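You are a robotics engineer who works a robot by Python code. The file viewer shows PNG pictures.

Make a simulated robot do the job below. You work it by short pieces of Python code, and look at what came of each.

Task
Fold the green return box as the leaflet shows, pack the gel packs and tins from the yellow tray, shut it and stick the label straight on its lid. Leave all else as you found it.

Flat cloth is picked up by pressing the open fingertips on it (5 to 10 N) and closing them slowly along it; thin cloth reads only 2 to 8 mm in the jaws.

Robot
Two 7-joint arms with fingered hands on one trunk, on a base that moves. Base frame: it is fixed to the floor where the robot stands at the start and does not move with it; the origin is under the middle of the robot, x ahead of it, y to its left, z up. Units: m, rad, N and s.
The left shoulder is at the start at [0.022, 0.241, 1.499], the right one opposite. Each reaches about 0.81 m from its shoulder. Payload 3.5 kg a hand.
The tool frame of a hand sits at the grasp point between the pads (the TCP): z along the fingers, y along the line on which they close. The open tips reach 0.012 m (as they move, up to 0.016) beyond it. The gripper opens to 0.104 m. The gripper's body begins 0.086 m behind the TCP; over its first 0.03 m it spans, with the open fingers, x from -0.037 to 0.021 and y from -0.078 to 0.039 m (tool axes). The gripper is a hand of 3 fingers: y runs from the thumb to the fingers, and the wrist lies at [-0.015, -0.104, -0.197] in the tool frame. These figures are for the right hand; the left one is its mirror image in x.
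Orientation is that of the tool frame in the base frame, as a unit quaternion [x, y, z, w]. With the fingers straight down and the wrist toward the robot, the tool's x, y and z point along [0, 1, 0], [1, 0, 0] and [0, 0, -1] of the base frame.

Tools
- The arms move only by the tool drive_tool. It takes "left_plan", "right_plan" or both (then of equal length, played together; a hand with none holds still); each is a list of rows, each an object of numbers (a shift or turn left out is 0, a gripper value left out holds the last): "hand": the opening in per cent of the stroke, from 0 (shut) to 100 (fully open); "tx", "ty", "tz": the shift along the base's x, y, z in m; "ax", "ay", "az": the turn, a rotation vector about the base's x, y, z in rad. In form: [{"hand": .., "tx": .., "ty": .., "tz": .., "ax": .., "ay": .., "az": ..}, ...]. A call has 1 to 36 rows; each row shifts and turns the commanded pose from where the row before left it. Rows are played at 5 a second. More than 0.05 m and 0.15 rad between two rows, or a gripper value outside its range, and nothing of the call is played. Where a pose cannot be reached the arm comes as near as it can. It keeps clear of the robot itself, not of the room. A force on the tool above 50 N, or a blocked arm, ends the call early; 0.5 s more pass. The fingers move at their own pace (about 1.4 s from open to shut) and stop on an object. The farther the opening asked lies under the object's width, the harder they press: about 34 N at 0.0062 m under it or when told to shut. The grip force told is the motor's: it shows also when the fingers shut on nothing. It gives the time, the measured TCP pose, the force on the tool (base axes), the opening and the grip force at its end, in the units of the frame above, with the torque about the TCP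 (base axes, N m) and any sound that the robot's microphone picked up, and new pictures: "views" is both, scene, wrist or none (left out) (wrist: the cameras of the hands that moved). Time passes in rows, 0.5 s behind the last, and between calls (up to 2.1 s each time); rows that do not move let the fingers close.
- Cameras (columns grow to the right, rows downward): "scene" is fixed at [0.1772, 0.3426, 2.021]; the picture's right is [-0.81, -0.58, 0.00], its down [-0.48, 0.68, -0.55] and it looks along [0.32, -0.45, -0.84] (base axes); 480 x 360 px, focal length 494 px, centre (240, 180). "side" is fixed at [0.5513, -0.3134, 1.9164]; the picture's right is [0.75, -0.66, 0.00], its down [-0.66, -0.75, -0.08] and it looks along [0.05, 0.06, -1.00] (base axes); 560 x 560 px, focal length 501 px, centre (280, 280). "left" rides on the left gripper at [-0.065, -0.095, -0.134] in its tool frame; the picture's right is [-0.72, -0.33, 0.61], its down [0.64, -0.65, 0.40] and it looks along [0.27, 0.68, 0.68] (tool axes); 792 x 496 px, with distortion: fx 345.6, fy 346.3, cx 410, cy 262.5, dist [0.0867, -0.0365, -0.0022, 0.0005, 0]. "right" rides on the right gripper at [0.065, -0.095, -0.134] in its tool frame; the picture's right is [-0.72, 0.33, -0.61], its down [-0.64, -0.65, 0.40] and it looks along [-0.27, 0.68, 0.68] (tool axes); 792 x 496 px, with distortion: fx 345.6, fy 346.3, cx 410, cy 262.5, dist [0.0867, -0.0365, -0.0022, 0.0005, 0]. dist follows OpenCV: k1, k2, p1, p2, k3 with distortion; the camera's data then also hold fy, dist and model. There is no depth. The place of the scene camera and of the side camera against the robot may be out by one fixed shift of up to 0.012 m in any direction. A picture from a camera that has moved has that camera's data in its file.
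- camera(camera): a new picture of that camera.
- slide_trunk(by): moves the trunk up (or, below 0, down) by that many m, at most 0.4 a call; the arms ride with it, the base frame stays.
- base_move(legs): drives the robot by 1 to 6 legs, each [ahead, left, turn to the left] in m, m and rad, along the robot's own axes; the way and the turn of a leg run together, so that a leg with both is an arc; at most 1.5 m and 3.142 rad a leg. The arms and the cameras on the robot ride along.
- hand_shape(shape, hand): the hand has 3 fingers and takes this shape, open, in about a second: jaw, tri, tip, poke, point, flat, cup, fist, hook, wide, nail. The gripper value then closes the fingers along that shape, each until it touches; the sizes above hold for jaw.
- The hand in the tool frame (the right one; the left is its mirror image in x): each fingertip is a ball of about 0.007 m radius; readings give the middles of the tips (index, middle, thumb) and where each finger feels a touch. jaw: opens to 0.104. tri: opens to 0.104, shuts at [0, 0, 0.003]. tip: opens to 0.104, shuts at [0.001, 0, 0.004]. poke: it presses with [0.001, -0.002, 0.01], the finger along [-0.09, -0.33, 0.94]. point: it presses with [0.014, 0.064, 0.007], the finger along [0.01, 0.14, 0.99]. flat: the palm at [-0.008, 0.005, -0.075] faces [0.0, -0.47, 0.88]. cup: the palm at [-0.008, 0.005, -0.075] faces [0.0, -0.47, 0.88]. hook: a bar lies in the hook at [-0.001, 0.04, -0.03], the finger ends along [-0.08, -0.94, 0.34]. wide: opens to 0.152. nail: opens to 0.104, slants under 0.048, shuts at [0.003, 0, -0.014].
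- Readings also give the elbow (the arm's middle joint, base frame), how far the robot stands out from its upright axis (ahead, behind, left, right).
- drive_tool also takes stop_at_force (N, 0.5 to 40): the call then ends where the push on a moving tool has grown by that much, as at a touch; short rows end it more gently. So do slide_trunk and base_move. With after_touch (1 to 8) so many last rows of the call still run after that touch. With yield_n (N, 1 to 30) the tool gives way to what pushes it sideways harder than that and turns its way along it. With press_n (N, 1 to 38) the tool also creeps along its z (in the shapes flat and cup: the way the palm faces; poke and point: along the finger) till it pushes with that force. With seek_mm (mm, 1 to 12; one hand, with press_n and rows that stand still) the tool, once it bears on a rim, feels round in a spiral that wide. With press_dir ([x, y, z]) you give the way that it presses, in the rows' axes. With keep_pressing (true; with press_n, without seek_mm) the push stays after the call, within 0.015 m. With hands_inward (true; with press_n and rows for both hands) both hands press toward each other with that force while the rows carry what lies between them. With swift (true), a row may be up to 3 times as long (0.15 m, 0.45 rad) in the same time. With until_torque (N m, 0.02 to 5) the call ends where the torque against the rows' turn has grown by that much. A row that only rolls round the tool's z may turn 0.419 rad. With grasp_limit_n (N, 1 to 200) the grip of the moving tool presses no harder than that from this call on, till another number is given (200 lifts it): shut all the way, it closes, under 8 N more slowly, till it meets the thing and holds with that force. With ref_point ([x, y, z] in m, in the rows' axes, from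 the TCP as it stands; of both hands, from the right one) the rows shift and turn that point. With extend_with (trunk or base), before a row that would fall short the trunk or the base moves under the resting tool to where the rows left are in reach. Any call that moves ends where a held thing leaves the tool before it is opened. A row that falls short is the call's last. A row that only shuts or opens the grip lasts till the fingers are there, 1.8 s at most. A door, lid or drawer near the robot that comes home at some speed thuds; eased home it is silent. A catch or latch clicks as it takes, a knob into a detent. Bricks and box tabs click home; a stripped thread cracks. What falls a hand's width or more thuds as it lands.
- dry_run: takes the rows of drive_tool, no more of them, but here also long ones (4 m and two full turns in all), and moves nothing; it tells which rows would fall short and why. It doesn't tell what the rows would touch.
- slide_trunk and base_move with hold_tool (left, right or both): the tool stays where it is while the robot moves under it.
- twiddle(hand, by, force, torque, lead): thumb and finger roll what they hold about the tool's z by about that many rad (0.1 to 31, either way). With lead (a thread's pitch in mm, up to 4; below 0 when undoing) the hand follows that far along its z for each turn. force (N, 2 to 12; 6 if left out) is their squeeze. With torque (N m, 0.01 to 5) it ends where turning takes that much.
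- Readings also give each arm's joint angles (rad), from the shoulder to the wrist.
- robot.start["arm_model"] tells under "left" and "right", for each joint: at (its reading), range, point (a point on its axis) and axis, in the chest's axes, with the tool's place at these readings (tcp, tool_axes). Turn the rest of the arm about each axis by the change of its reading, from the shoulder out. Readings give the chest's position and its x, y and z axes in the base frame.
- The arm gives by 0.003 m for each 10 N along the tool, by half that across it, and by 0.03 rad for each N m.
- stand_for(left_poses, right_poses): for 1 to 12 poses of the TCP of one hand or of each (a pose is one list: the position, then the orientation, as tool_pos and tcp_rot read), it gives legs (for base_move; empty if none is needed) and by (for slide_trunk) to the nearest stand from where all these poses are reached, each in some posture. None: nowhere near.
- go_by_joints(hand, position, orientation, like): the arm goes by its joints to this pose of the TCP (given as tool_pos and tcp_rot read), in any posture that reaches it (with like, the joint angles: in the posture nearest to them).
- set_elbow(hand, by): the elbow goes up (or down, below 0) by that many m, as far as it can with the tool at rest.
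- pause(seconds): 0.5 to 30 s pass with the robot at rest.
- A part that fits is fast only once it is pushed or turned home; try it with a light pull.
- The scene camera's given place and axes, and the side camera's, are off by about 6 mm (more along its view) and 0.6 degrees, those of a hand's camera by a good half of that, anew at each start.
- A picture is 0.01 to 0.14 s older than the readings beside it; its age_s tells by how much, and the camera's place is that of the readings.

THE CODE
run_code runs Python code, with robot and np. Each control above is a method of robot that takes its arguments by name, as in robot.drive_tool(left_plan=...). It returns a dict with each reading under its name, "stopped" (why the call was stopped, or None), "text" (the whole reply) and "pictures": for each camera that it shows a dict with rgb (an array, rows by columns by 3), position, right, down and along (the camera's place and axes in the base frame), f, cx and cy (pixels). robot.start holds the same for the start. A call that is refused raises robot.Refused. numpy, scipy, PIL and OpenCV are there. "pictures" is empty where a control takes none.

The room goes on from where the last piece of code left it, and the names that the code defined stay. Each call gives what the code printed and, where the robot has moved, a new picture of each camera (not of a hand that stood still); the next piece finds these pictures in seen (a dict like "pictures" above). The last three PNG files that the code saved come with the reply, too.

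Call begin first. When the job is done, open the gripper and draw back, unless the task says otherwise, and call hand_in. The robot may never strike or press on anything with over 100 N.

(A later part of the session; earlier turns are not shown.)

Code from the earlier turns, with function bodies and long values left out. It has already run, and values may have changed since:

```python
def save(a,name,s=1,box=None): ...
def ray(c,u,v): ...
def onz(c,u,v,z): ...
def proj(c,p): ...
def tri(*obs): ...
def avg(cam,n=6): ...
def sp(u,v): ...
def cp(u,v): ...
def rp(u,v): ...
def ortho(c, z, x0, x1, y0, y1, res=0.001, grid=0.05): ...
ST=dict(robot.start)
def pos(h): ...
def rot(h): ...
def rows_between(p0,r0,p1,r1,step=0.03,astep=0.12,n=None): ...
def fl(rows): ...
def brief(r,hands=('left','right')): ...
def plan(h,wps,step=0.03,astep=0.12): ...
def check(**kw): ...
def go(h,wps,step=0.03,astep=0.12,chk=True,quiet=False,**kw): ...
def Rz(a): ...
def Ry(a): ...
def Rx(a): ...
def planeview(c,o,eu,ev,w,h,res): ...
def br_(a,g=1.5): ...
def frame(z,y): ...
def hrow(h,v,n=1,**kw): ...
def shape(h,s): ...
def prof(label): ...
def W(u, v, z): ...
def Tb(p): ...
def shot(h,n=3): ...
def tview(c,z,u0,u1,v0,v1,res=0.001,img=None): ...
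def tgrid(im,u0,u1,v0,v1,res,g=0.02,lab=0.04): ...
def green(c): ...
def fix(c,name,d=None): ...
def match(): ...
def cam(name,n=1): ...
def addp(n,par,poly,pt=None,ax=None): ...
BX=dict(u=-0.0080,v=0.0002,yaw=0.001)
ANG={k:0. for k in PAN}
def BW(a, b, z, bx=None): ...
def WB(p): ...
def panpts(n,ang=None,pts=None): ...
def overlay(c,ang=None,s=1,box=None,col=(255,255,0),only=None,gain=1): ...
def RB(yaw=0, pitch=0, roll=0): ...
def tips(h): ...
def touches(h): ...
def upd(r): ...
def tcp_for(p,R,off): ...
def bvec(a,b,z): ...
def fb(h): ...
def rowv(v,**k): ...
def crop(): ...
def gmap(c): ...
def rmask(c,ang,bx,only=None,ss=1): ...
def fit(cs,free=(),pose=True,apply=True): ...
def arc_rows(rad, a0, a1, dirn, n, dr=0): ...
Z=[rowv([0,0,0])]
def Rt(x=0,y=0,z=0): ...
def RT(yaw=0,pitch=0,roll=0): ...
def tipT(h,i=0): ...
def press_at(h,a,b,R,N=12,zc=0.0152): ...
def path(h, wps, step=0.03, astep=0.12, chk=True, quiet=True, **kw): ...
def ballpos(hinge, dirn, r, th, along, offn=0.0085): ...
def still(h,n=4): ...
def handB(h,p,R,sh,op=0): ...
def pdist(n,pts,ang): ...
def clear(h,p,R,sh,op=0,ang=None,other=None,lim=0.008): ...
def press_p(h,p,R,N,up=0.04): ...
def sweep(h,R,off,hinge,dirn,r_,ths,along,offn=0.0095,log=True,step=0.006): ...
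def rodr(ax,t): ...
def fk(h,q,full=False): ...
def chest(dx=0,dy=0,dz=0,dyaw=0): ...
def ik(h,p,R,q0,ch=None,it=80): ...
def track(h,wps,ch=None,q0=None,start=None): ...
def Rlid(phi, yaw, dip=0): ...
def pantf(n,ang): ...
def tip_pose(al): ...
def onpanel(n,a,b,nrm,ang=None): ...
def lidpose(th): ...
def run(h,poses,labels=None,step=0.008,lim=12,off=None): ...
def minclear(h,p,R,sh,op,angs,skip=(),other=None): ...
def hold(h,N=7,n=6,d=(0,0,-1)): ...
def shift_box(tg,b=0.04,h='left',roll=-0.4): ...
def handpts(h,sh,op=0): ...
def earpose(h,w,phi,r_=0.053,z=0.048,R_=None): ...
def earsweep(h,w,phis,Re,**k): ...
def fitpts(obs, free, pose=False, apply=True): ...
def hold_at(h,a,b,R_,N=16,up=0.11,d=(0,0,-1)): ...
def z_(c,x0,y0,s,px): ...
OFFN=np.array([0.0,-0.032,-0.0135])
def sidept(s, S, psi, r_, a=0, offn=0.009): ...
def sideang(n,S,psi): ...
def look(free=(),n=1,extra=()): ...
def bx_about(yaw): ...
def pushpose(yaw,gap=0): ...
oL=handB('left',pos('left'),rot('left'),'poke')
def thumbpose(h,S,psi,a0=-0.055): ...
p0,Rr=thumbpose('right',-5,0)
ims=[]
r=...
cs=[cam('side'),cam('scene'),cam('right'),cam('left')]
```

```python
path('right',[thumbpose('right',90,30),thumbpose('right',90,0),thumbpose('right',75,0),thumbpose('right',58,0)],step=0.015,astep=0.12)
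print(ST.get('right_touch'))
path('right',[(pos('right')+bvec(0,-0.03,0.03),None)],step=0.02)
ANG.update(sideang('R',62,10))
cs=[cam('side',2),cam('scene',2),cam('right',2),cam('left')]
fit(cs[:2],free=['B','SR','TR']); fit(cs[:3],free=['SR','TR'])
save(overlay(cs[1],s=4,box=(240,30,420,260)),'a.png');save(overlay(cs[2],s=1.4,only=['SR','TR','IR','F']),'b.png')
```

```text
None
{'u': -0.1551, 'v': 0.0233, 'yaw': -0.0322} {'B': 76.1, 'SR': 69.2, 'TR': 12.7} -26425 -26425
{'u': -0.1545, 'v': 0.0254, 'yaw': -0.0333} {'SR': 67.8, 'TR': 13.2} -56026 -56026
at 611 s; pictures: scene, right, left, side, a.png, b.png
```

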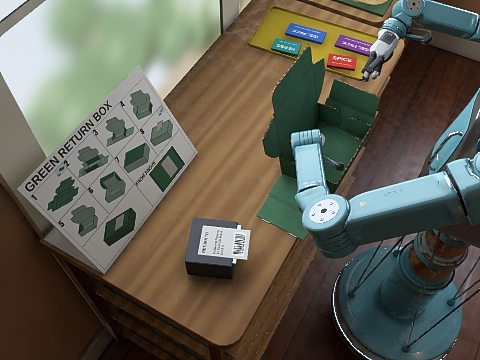

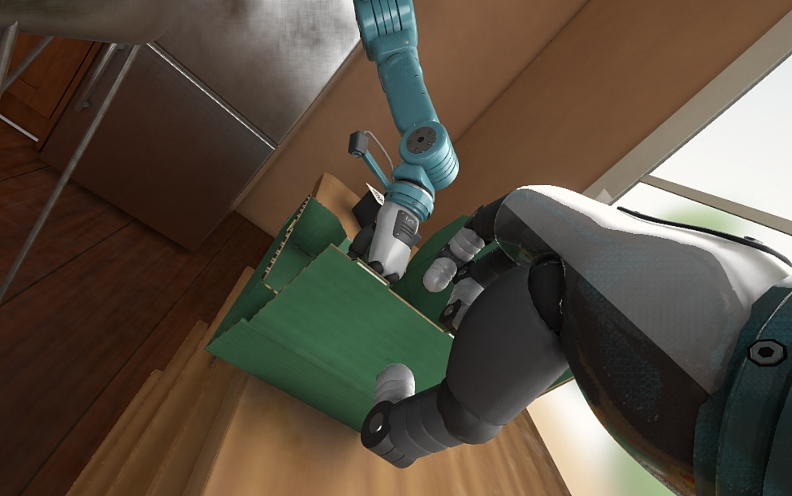

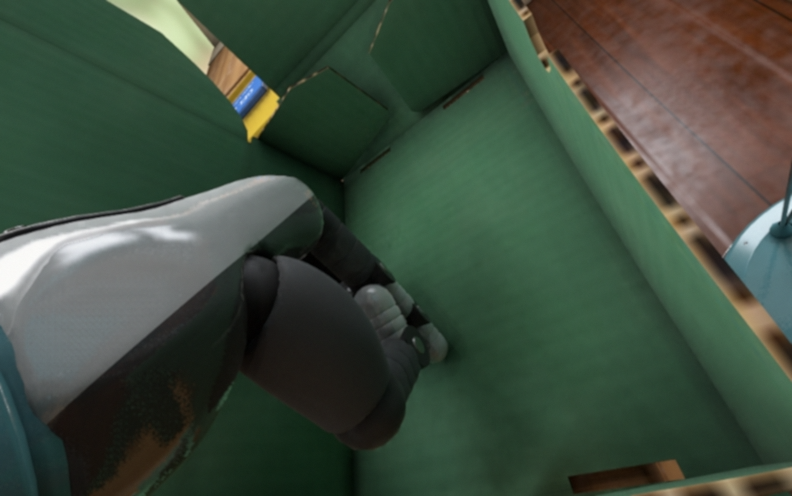

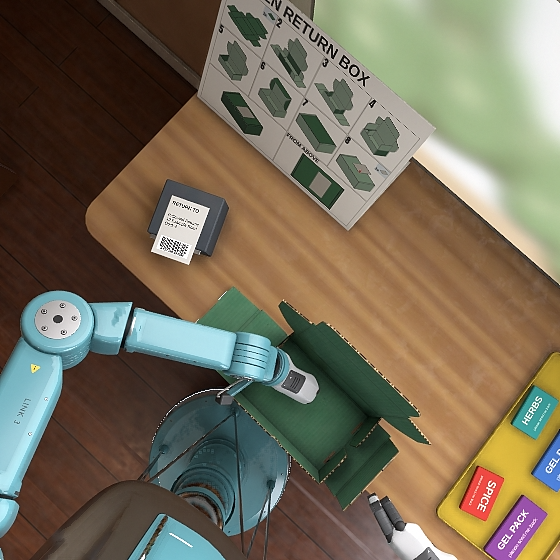

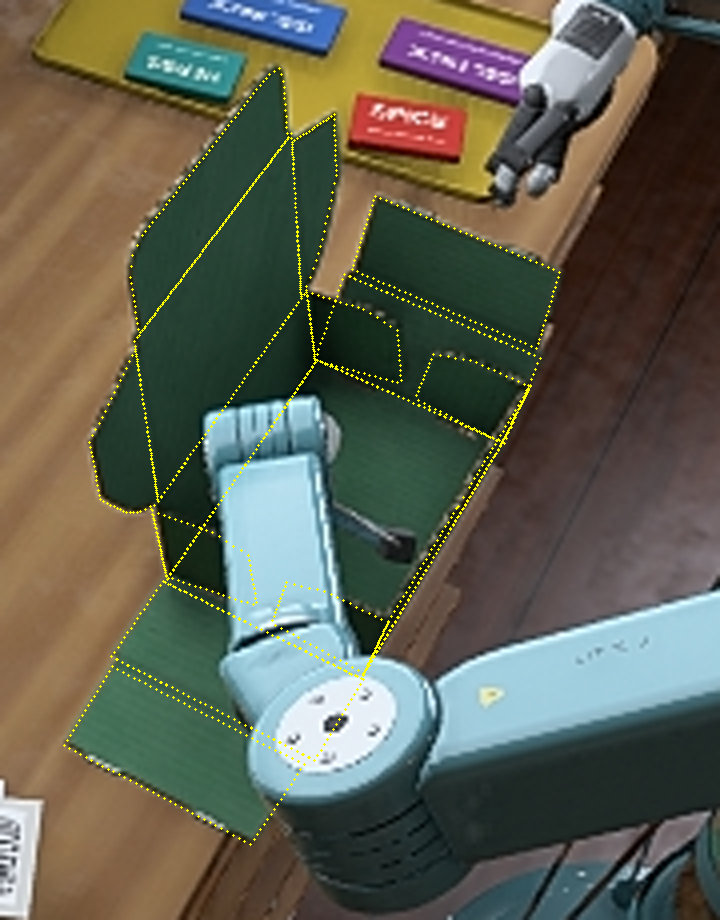

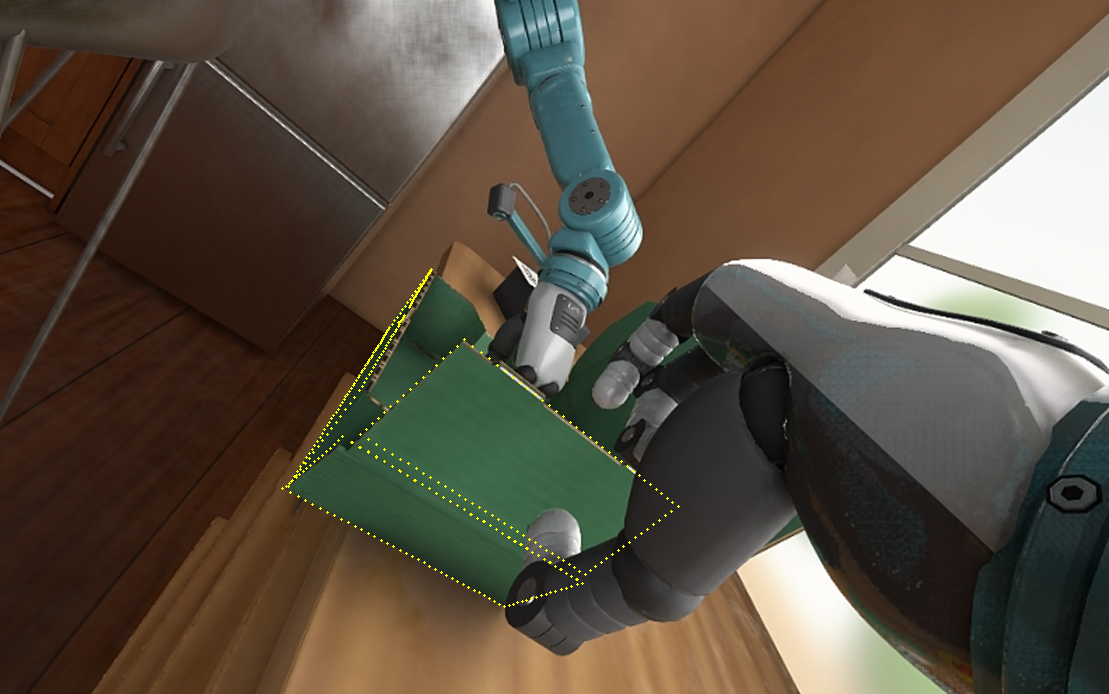

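```python
path('right',[(pos('right')+bvec(0,-0.02,0.02),None)]); shape('right','jaw'); hrow('right',55); print(ST['right_fingertips'])
def rollpose(h,psi,S=90,a=-0.006,r_=0.052):
    s=1 if h=='left' else -1
    pf=sidept(s,S,psi,r_,a,offn=0.009)
    if psi<=90:
        dist=0.0712; pit=np.interp(psi,[0,60,90],[-0.5,-0.5,-0.37])
    else:
        zt=np.interp(psi,[90,105,120,135,150,165,180],[0.058,0.055,0.052,0.046,0.038,0.032,0.029])
        dy=0.1252+np.interp(psi,[90,110],[0.001,0])-abs(pf[1]); dz=pf[2]-zt; dist=np.hypot(dy,dz); pit=-np.arctan2(dz,dy)
    R_=RB(-s*1.52,pit)
    return tcp_for(BW(*pf),R_,[0.002*s,dist/2,0.0038]),R_,(dist-0.014)/0.104*100
for psi in (0,30,60,75,90,105,120,135,150,165,180):
    p,R_,op=rollpose('right',psi); print(psi,round(op),clear('right',p,R_,'jaw',op,dict(ANG,B=82,**sideang('R',90,psi)),oL,lim=0.004))
p,R_,op=rollpose('right',12,S=62); print(clear('right',p,R_,'jaw',op,lim=0.02))
```

```text
[[0.0061, 0.0355, 0.0044], [-0.0108, 0.0339, 0.0036], [0.0002, -0.0367, 0.0028]]
0 55 ['mid1-IR -3.9']
30 55 ['idx2-IR 0.4']
60 55 ['idx2-IR 0.1']
75 55 ['idx2-IR 0.1']
90 55 ['thb2-SR 2.7', 'idx2-IR 0.2']
105 51 ['thb2-eFR 3.3', 'thb2-SR 0.3', 'idx2-IR 0.5']
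120 47 ['thb2-eFR 2.8', 'thb2-SR -0.2', 'mid2-IR 0.8']
135 41 ['thb2-eFR 2.6', 'thb2-SR -0.4', 'idx2-IR 0.9']
150 33 ['thb2-eFR 2.3', 'thb2-SR -0.7', 'mid2-IR 0.3']
165 22 ['thb2-eFR 1.7', 'thb2-SR -1.3', 'thb1-TR 3.7', 'mid2-IR -1.0']
180 10 ['thb2-eFR 1.0', 'mid2-eBR 0.8', 'thb2-SR -2.0', 'thb1-TR -0.5', 'mid2-IR -2.4']
['mid1-IR 10.8']
at 615 s; pictures: scene, right, left, side
```

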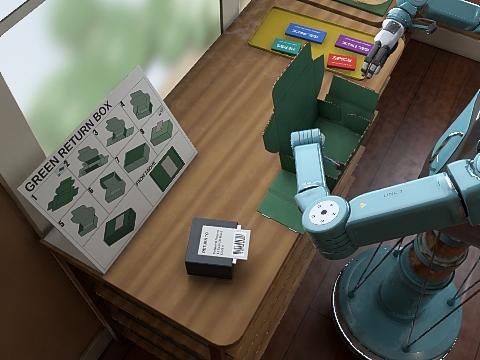

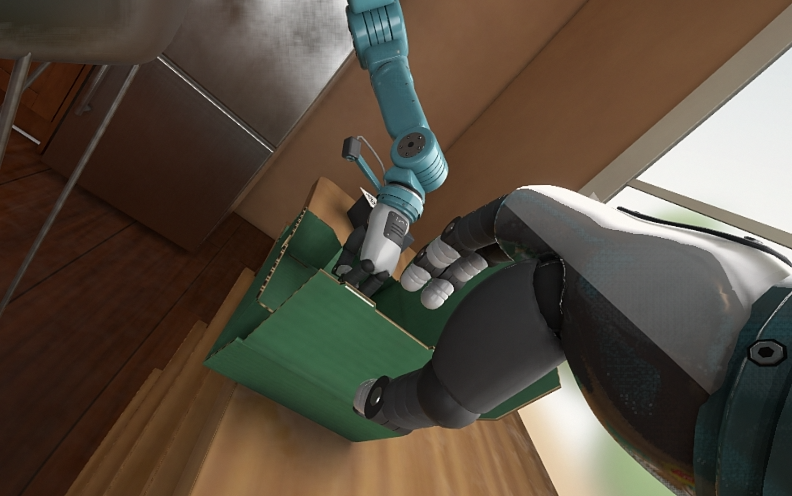

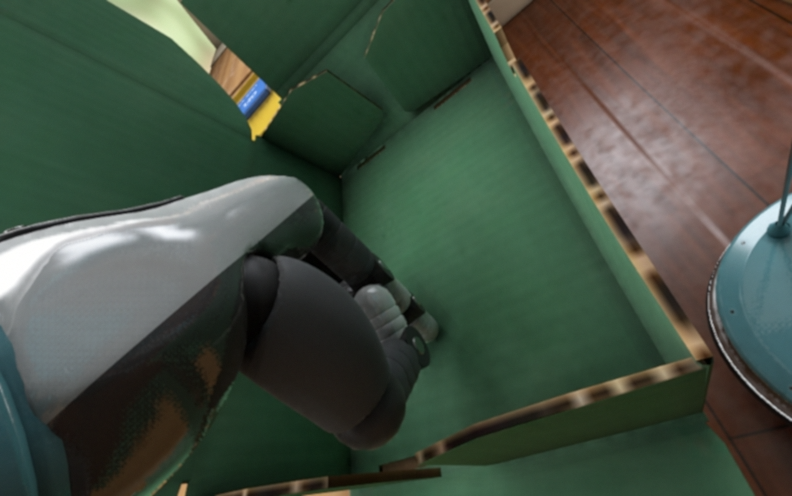

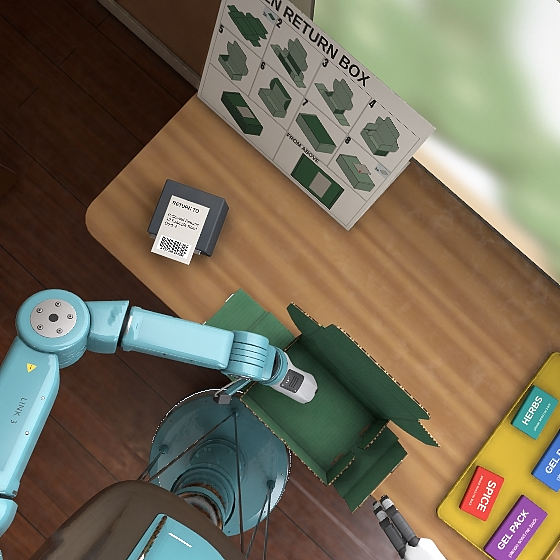

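```python
print(ST['text'])
cs=look(['SR','B'],2); cs=look(['SR','B'],2)
print(tips('left'))
save(overlay(cs[0],s=3,box=(170,260,470,540)),'a.png')
```

```text
time: 614.6
left_tool_pos: [0.4793, -0.4162, 0.9149]
left_tcp_rot: [0.985, 0.171, -0.003, -0.012]
left_force: [-4.8, 6.0, 19.7]
left_mean force: [-4.42, 6.31, 20.13]
left_still pressing with: 17
left_wrist_torque: [-0.1, 0.08, -0.09]
left_width: 0.0001
left_grasp_force: 0.1
left_shape: poke
left_fingertips: [[-0.0008, 0.0042, 0.0042], [0.0092, -0.0034, -0.0468], [-0.0053, -0.0031, -0.0411]]
left_touch: [[-0.0043, 0.0079, 0.0123], -, -]
left_joint angles: [1.066, 0.604, -1.571, 1.625, 1.314, -0.7, -0.372]
left_elbow: [0.2915, -0.1108, 1.2033]
right_tool_pos: [0.4603, -0.6757, 1.059]
right_tcp_rot: [0.02, 0.966, 0.256, 0.008]
right_force: [0.7, -0.8, 0.7]
right_mean force: [-0.06, 0.04, -0.09]
right_wrist_torque: [0.06, -0.02, 0.03]
right_width: 0.0564
right_grasp_force: 0.0
right_shape: jaw
right_fingertips: [[0.0061, 0.0355, 0.0044], [-0.0108, 0.0339, 0.0036], [0.0002, -0.0367, 0.0028]]
right_joint angles: [0.166, 0.794, -0.15, 1.906, 1.855, -1.229, -1.129]
right_elbow: [0.2102, -0.9652, 1.1311]
right joints allow a turn about the tool's z of: [2.269, -2.618]
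trunk travel left (down, up): [-0.435, 0.319]
robot x, y, heading: [0.0716, -0.5269, 0.105]
stands out: [0.463, 0.24, 0.452, 0.527]
chest position: [0.0888, -0.5263, 1.3422]
chest axes: [[0.9933, 0.107, -0.0435], [-0.1071, 0.9942, -0.0004], [0.0432, 0.005, 0.9991]]
{'u': -0.1467, 'v': 0.0108, 'yaw': -0.0249} {'SR': 68.5, 'B': 76.3} -26885 -26885
{'u': -0.1474, 'v': 0.0105, 'yaw': -0.0299} {'SR': 68.6, 'B': 76.2} -26926 -26926
[[0.012  0.059  0.0106]
 [0.0201 0.0678 0.0618]
 [0.0061 0.0638 0.0561]]
at 615 s; pictures: a.png
```

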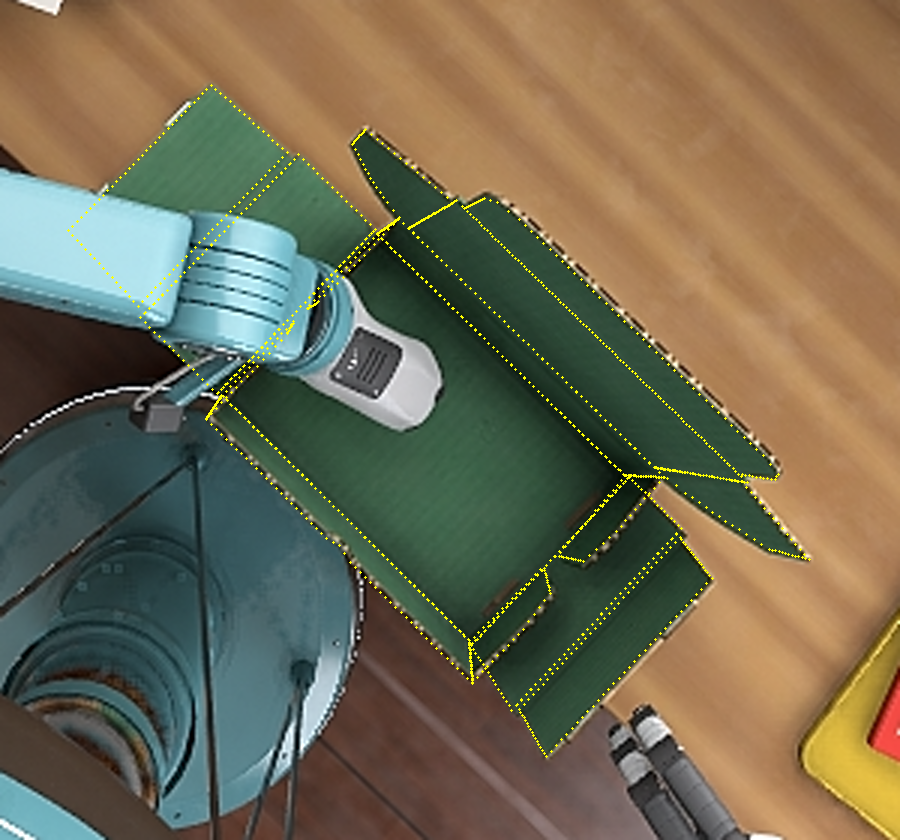

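```python
path('left',[(pos('left')+[0,0,0.02],None)])
look()
hold_at('left',0.022,0.028,RB(-1.3,-0.24),N=10,up=0.03)
look(); upd(robot.pause(seconds=3)); print(fb('left')); look()
oL=handB('left',pos('left'),rot('left'),'poke')
for psi in (60,90,105,120,135):
    p,R_,op=rollpose('right',psi); print(psi,round(op),clear('right',p,R_,'jaw',op,dict(ANG,B=82,**sideang('R',90,psi)),oL,lim=0.002))
```

```text
{'u': -0.1468, 'v': 0.009, 'yaw': -0.0309} {} -26852 -26852
['idx2-base 0.2', 'idx2-table 3.2']
time: 618.9 | Ltool_pos: [0.4949, -0.4514, 0.9126] | Ltcp_rot: [0.978, 0.17, 0.02, 0.118] | Lforce: [-0.1, 0.5, 0.2] | Lwrist_torque: [0.02, 0.01, 0.01] | Lwidth: 0.0001 | Lgrasp_force: 0.1 | stopped in row 8 (left hand): the force on the tool changed by as much as was asked; the commanded pose now lies on the row's line, as far along as the tool got
hold left [-1.4  0.9  9.1] [0.0213 0.0274 0.0095] [-0.0029, -0.0005, 0.0029]
{'u': -0.1468, 'v': 0.009, 'yaw': -0.0309} {} -26409 -26409
[-2.1713  2.8987 10.57  ]
{'u': -0.1468, 'v': 0.009, 'yaw': -0.0309} {} -26431 -26431
60 55 ['idx2-IR 0.1']
90 55 ['idx2-IR 0.2']
105 51 ['thb2-SR 0.3', 'idx2-IR 0.5']
120 47 ['thb2-SR -0.2', 'mid2-IR 0.8']
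135 41 ['thb2-SR -0.4', 'idx2-IR 0.9']
at 624 s; pictures: scene, left, side
```

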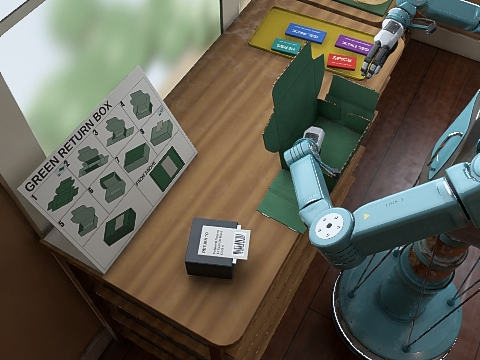

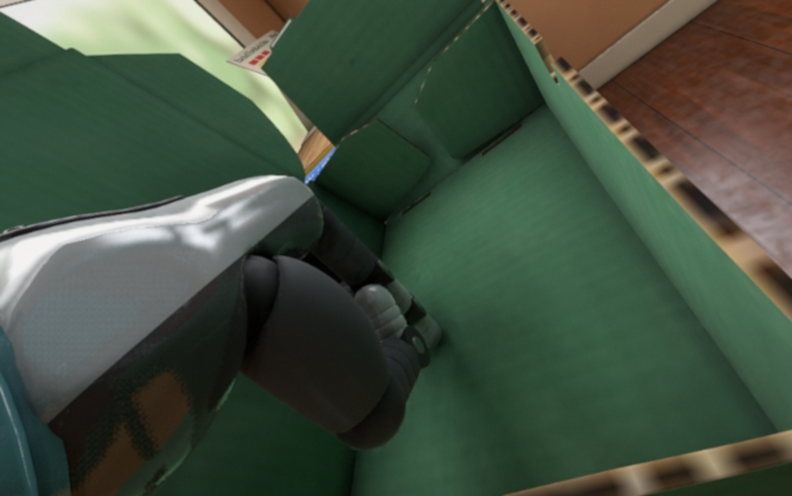

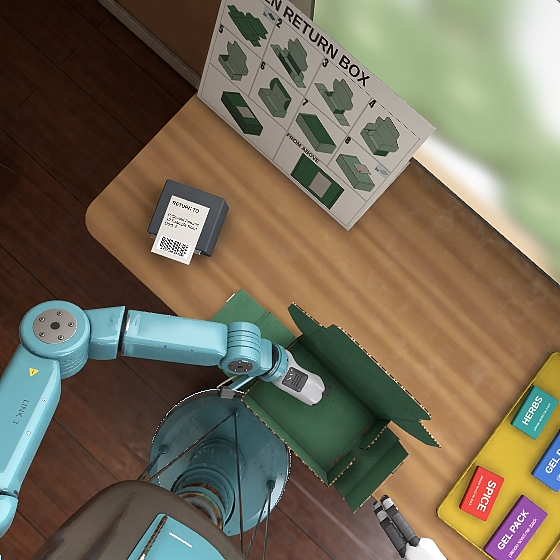

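```python
def sounds(r): 
    return [l for l in r['text'].split('\n') if any(w in l.lower() for w in ('sound','click','heard','thud'))]
def seq(h,poses,step=0.006,astep=0.06,tail=2,**kw):
    # poses: (p,R,opening or None)
    p,r_=pos(h),rot(h); rows=[]; last=None
    for p1,r1,op in poses:
        rs=rows_between(p,r_,p1,r1,step,astep)
        if op is not None: rs[0]['hand']=op
        rows+=rs; p,r_=p1,r1
    rows=fl(rows)+Z*tail
    if not check(**{h+'_plan':rows[:36]}): raise Exception('dry')
    for i in range(0,len(rows),36):
        r=upd(robot.drive_tool(**{h+'_plan':rows[i:i+36]},**kw))
        if sounds(r): print(sounds(r))
        if r['stopped']: print('STOPPED',r['text'].split('\n')[-1]); break
    o='left' if h=='right' else 'right'
    print('F',fb(h).round(1),'other',fb(o).round(1),'w',ST[h+'_width'],'grip',ST[h+'_grasp_force'],'touch',ST.get(h+'_touch')); print(tips(h))
    return r
p,R_,op=rollpose('right',12,S=60); print(tips('right'))
path('right',[(pos('right')+bvec(0,-0.03,0),None),(p+bvec(0,-0.012,0.0),R_),(p,R_)],step=0.015)
seq('right',[rollpose('right',f,S=S_)[:2]+(None,) for S_,f in ((75,15),(88,18),(90,35),(90,50),(90,65),(90,80),(90,92))],step=0.008)
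ANG.update(sideang('R',90,92))
cs=[cam('side',1),cam('scene',1),cam('right',1),cam('left')]
save(overlay(cs[1],s=4,box=(240,30,420,260)),'a.png');save(overlay(cs[2],s=1.4,only=['SR','TR','IR','F'],gain=1.3),'b.png');save(overlay(cs[3],s=1.4,only=['SR','TR','IR','eBR','eFR'],gain=2),'c.png')
```

```text
[[-0.0284 -0.161   0.1728]
 [-0.0118 -0.1648  0.1728]
 [-0.0298 -0.2248  0.1385]]
F [-0.3 -1.2  3.2] other [ 0.3 -1.5  9.5] w 0.057 grip 0.0 touch [None, [-0.0101, 0.0351, 0.0122], None]
[[-0.015  -0.0604  0.0838]
 [ 0.0017 -0.063   0.084 ]
 [-0.0128 -0.1289  0.0588]]
at 631 s; pictures: scene, right, side, a.png, b.png, c.png
```

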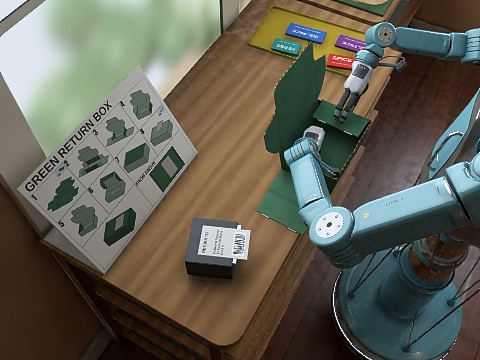

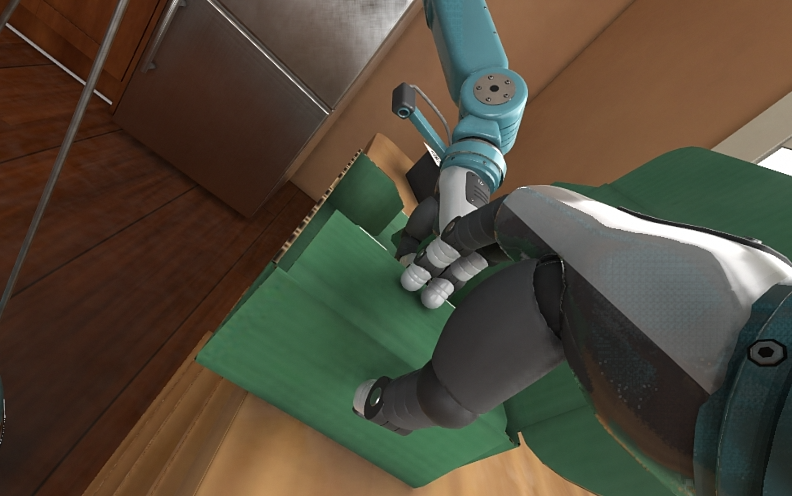

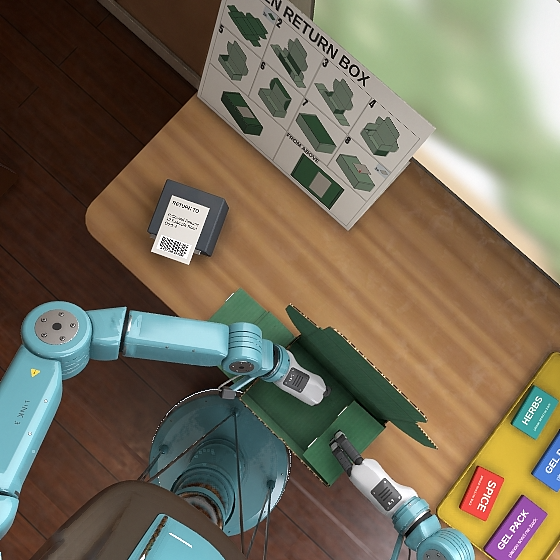

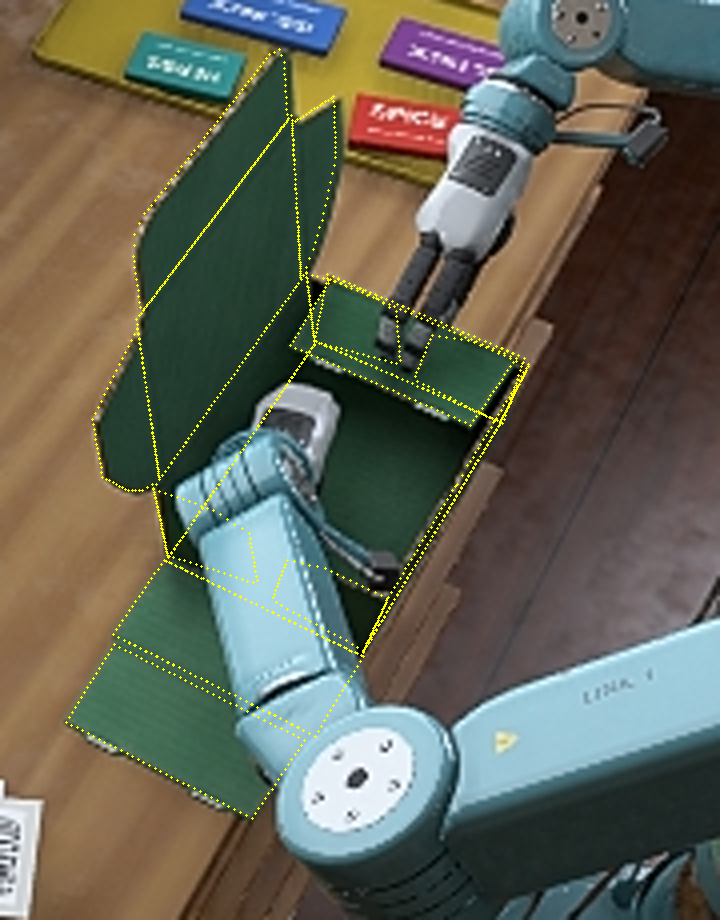

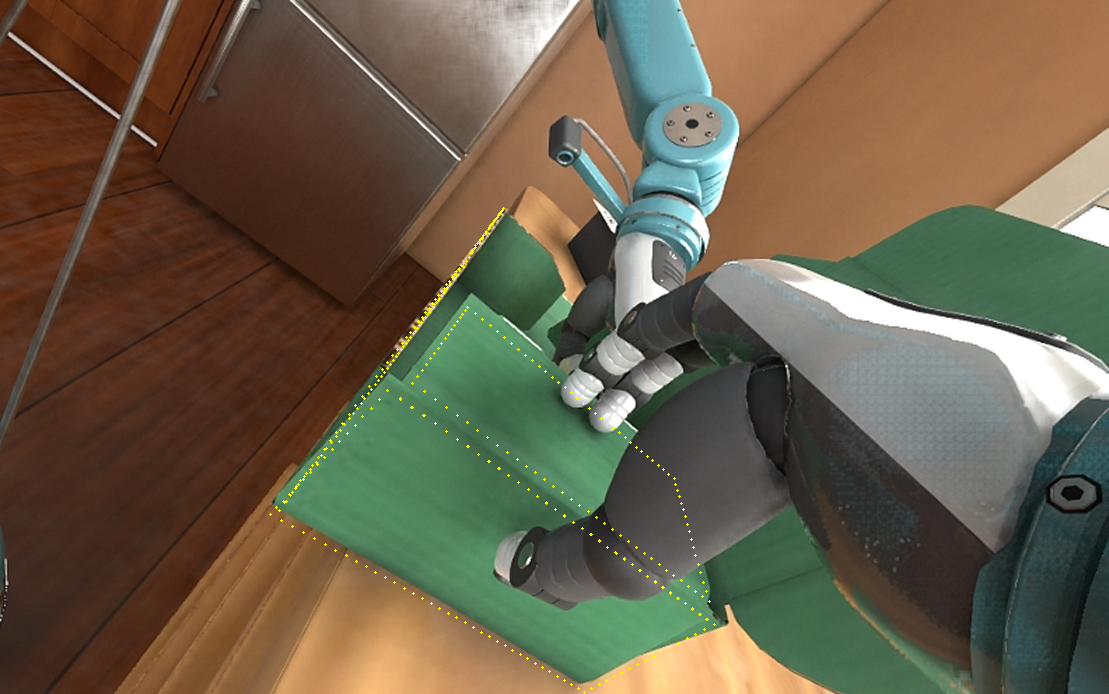

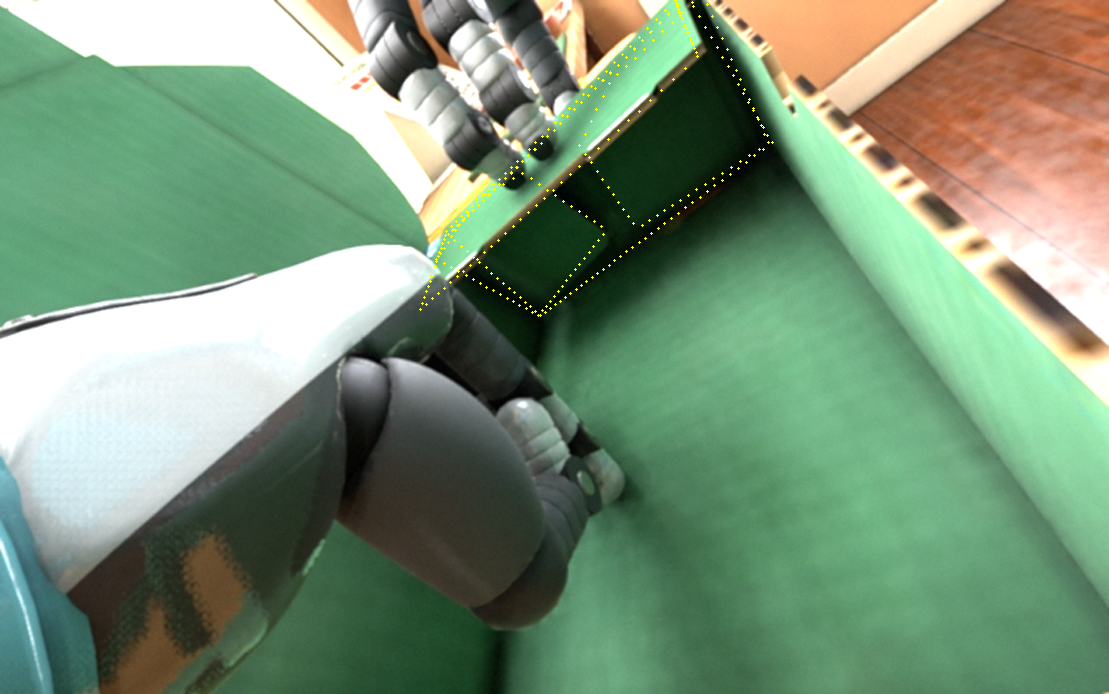

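```python
fit(cs[:3],free=['B'])
seq('right',[rollpose('right',f) for f in (106,122,138)],step=0.005)
ANG.update(sideang('R',90,138))
cs=[cam('side',1),cam('scene',1),cam('right',1),cam('left')]
save(overlay(cs[2],s=1.4,only=['SR','TR','IR','F'],gain=1.3),'b.png');save(overlay(cs[3],s=1.4,only=['SR','TR','IR'],gain=2),'c.png')
```

```text
{'u': -0.1477, 'v': 0.0123, 'yaw': -0.0337} {'B': 77.7} -83241 -83241
F [-0.3  3.  15.5] other [ 0.3 -0.2 10.2] w 0.0457 grip 5.1 touch [[0.0088, 0.0285, 0.0098], [-0.0149, 0.0294, 0.0115], [0.0012, -0.0211, 0.0022]]
[[-0.012  -0.0647  0.0502]
 [ 0.0053 -0.0629  0.0496]
 [-0.0088 -0.1215  0.0516]]
at 633 s; pictures: scene, right, side, b.png, c.png
```

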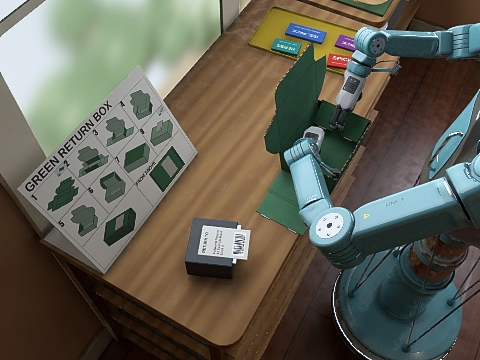

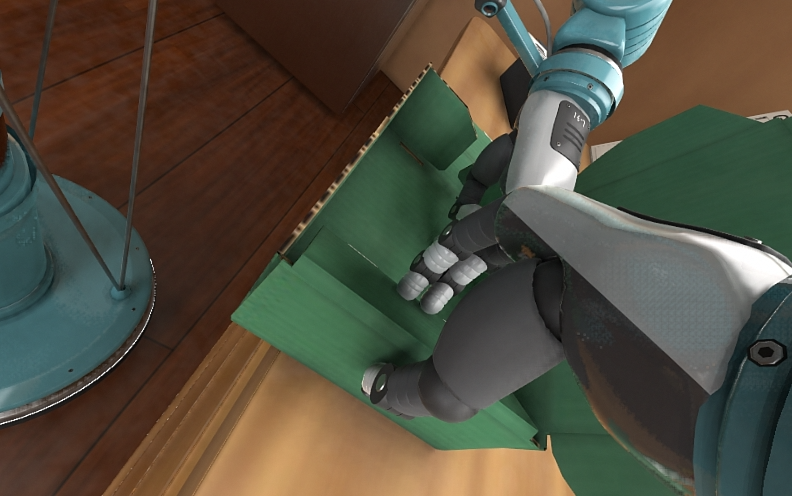

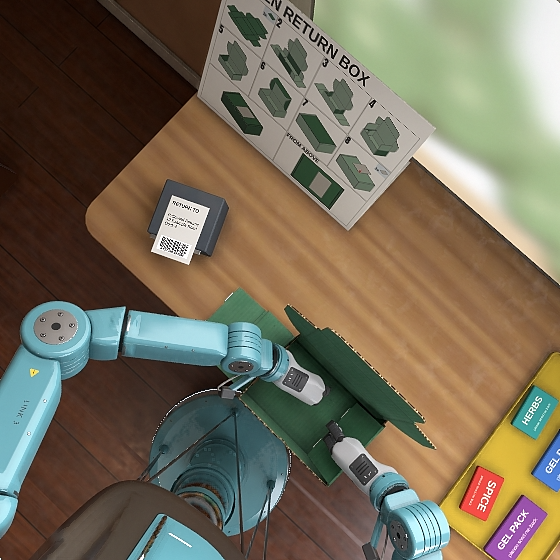

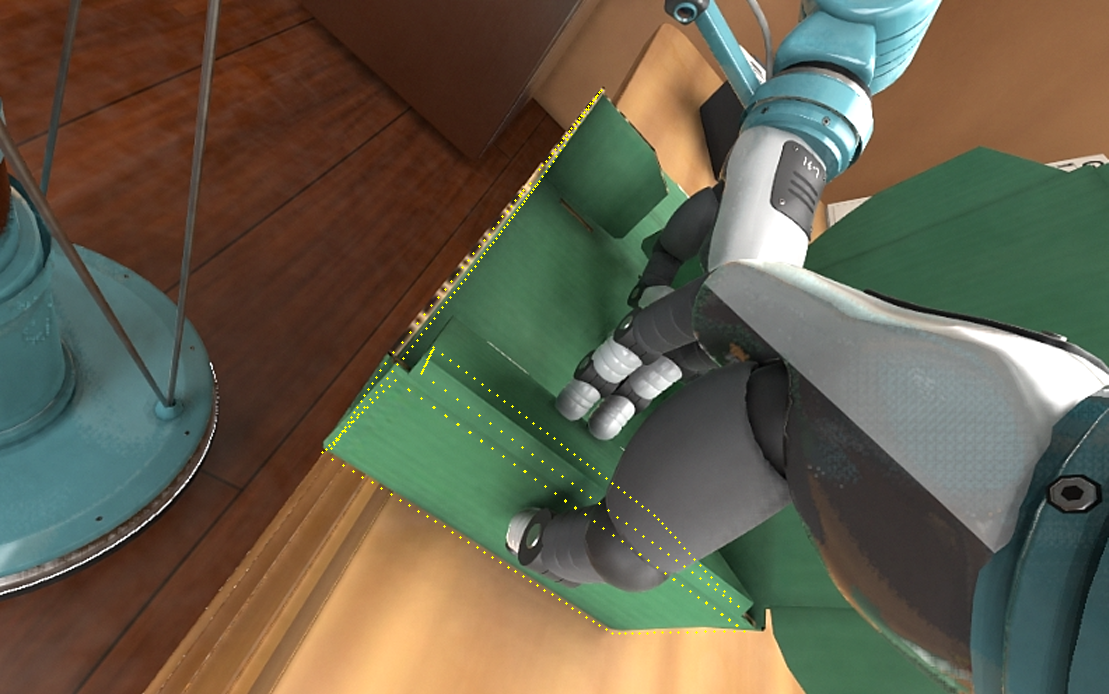

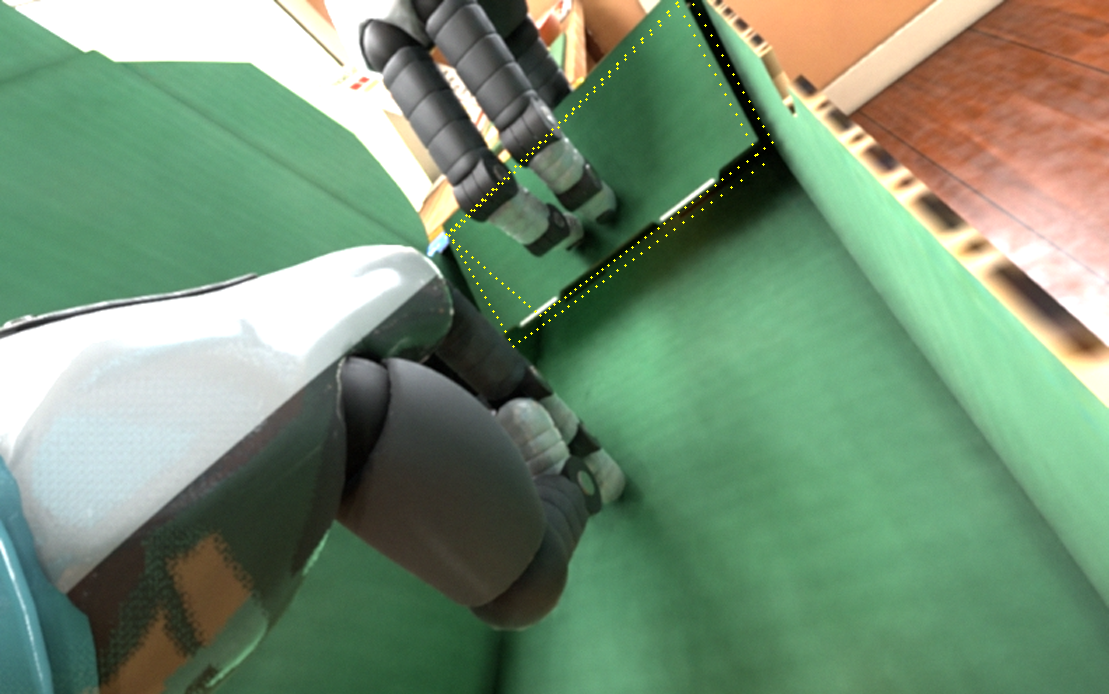

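```python
ANG.update(sideang('R',92,128))
fit(cs[:2],free=['B','lid'],apply=False)
c=cam('right',4)
save(br_(c['rgb'],1.4),'a.png',7,(220,200,360,340)); save(br_(c['rgb'],1.6),'b.png',7,(450,370,590,480))
save(br_(cam('side',4)['rgb'],1.5),'c.png',9,(300,390,410,500))
print(fb('right'))
```

```text
{'u': -0.1472, 'v': 0.0117, 'yaw': -0.0297} {'B': 78.0, 'lid': 3.4} -20187 -20324
[-0.2544  3.0358 15.47  ]
at 633 s; pictures: a.png, b.png, c.png
```

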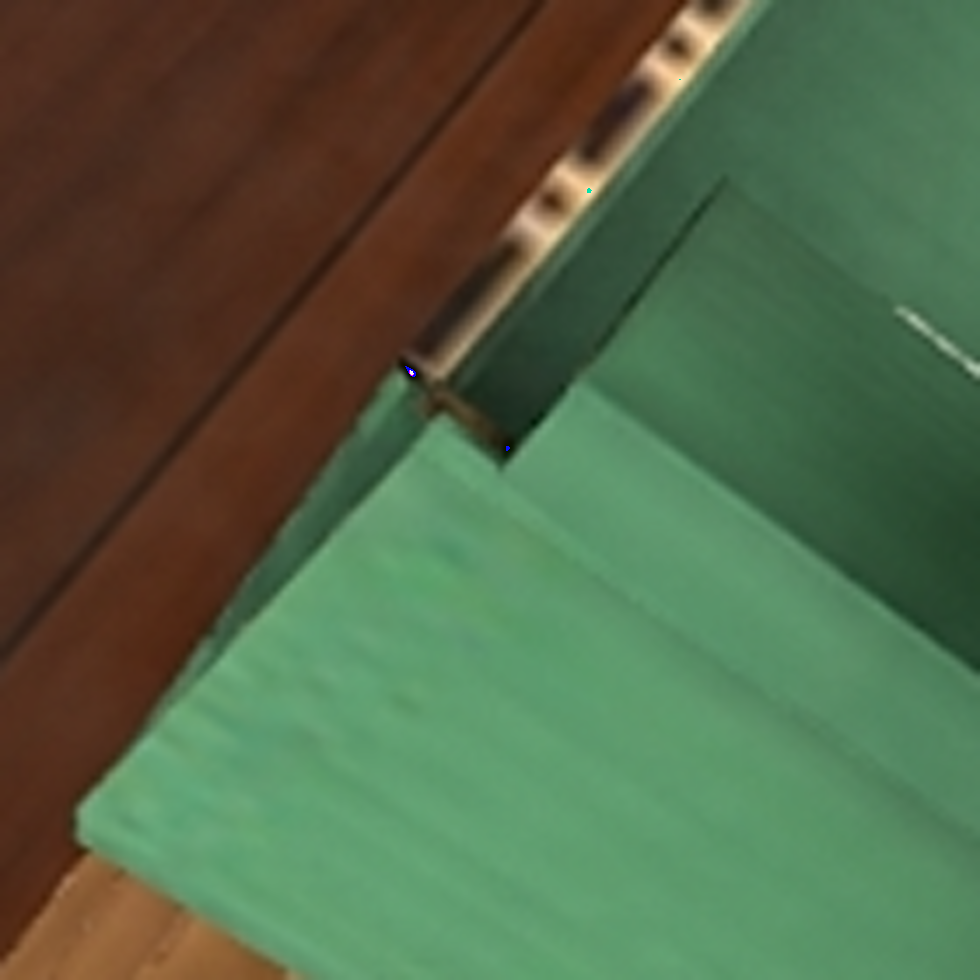

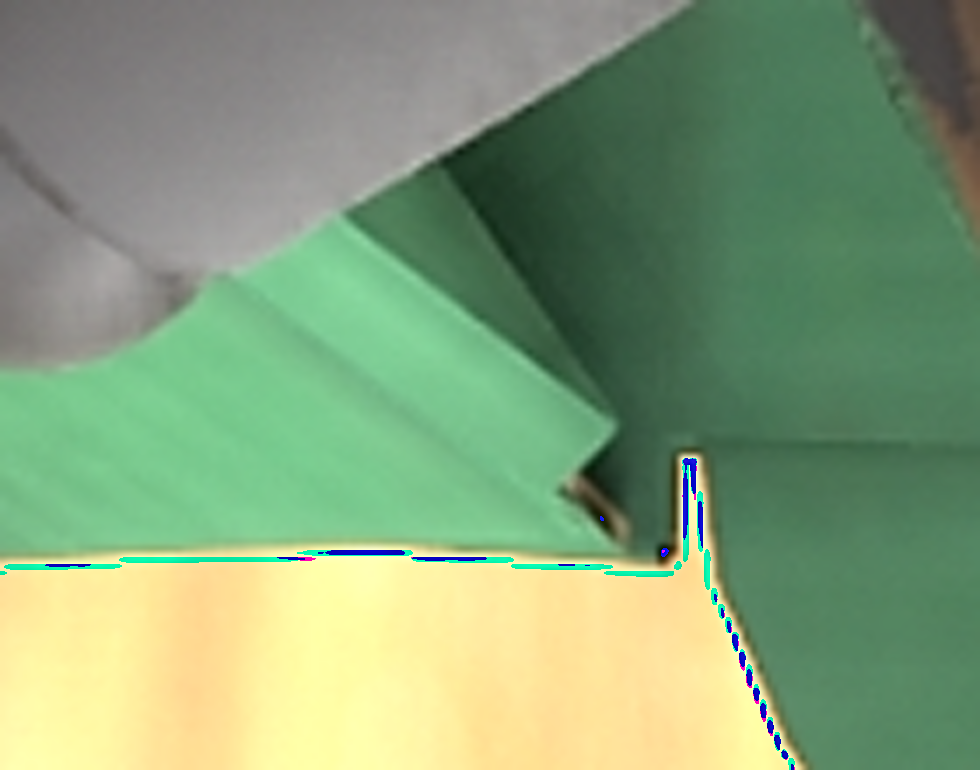

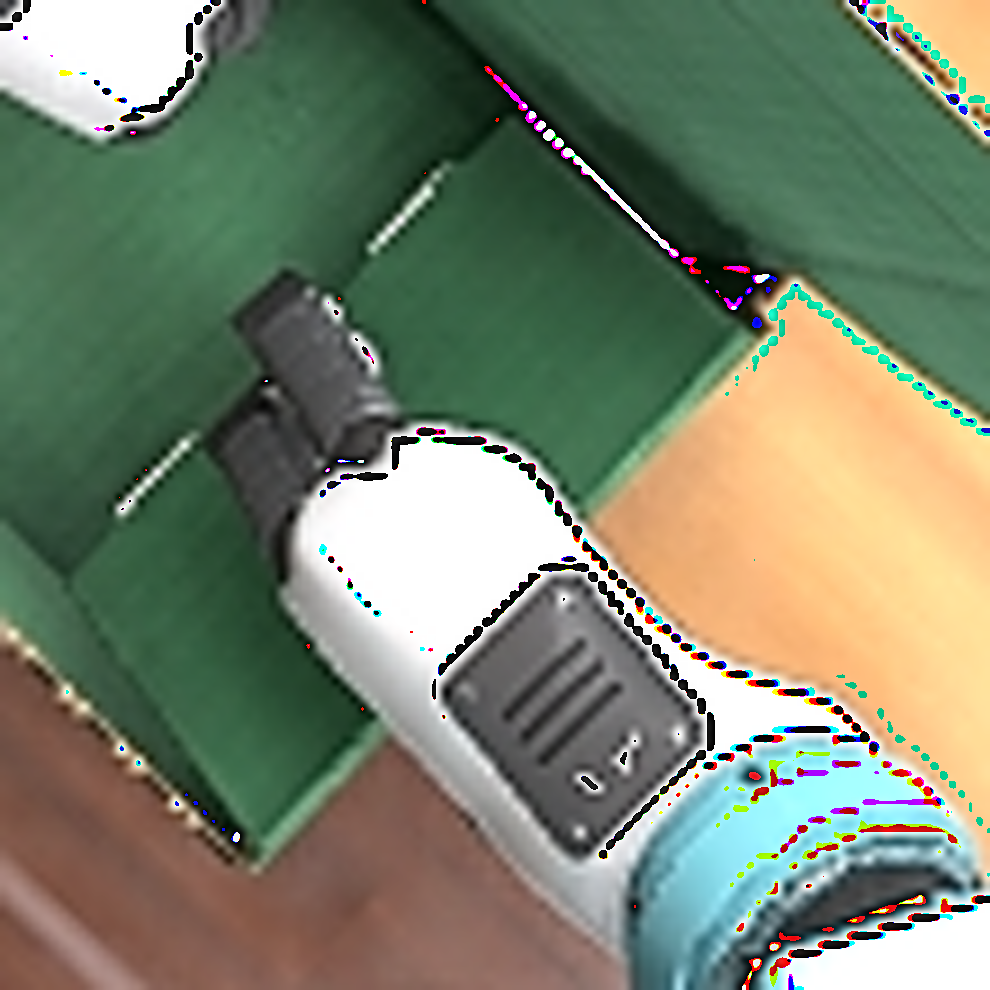

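```python
import inspect
print(ANG, BX)
print(tips('right'), fb('right'), fb('left'))
```

```text
{'base': 0.0, 'F': 85, 'B': np.float64(77.67665190313036), 'lid': np.float64(3.1552426828518207), 'tuck': 0.0, 'eFL': 90, 'eBL': 90, 'SL': 0.0, 'TL': 0.0, 'IL': 0.0, 'wL': 0.0, 'eFR': 90, 'eBR': 91, 'SR': 92, 'TR': 90, 'IR': 38, 'wR': 0.0, 'tilt': 0} {'u': np.float64(-0.14768145710391004), 'v': np.float64(0.012253446304553717), 'yaw': np.float64(-0.0337215366694151)}
[[-0.012  -0.0647  0.0502]
 [ 0.0053 -0.0629  0.0496]
 [-0.0088 -0.1215  0.0516]] [-0.2544  3.0358 15.47  ] [ 0.2992 -0.1617 10.17  ]
at 633 s; pictures: none, as the robot has not moved
```

```python
cs=cam('side',2); cc=cam('scene',2); cr=cam('right',2); cl=cam('left',2)
uv=proj(cs,BW(0,-0.08,0.03)[None]); print(uv)
u,v=uv[0].astype(int)
save(br_(cs['rgb'],1.0),'a.png',4,(u-110,v-110,u+110,v+110))
save(br_(cr['rgb'],1.0),'b.png',1.5)
save(br_(cl['rgb'],1.0),'c.png',1.5)
```

```text
[[340.4469 436.2708]]
at 633 s; pictures: a.png, b.png, c.png
```

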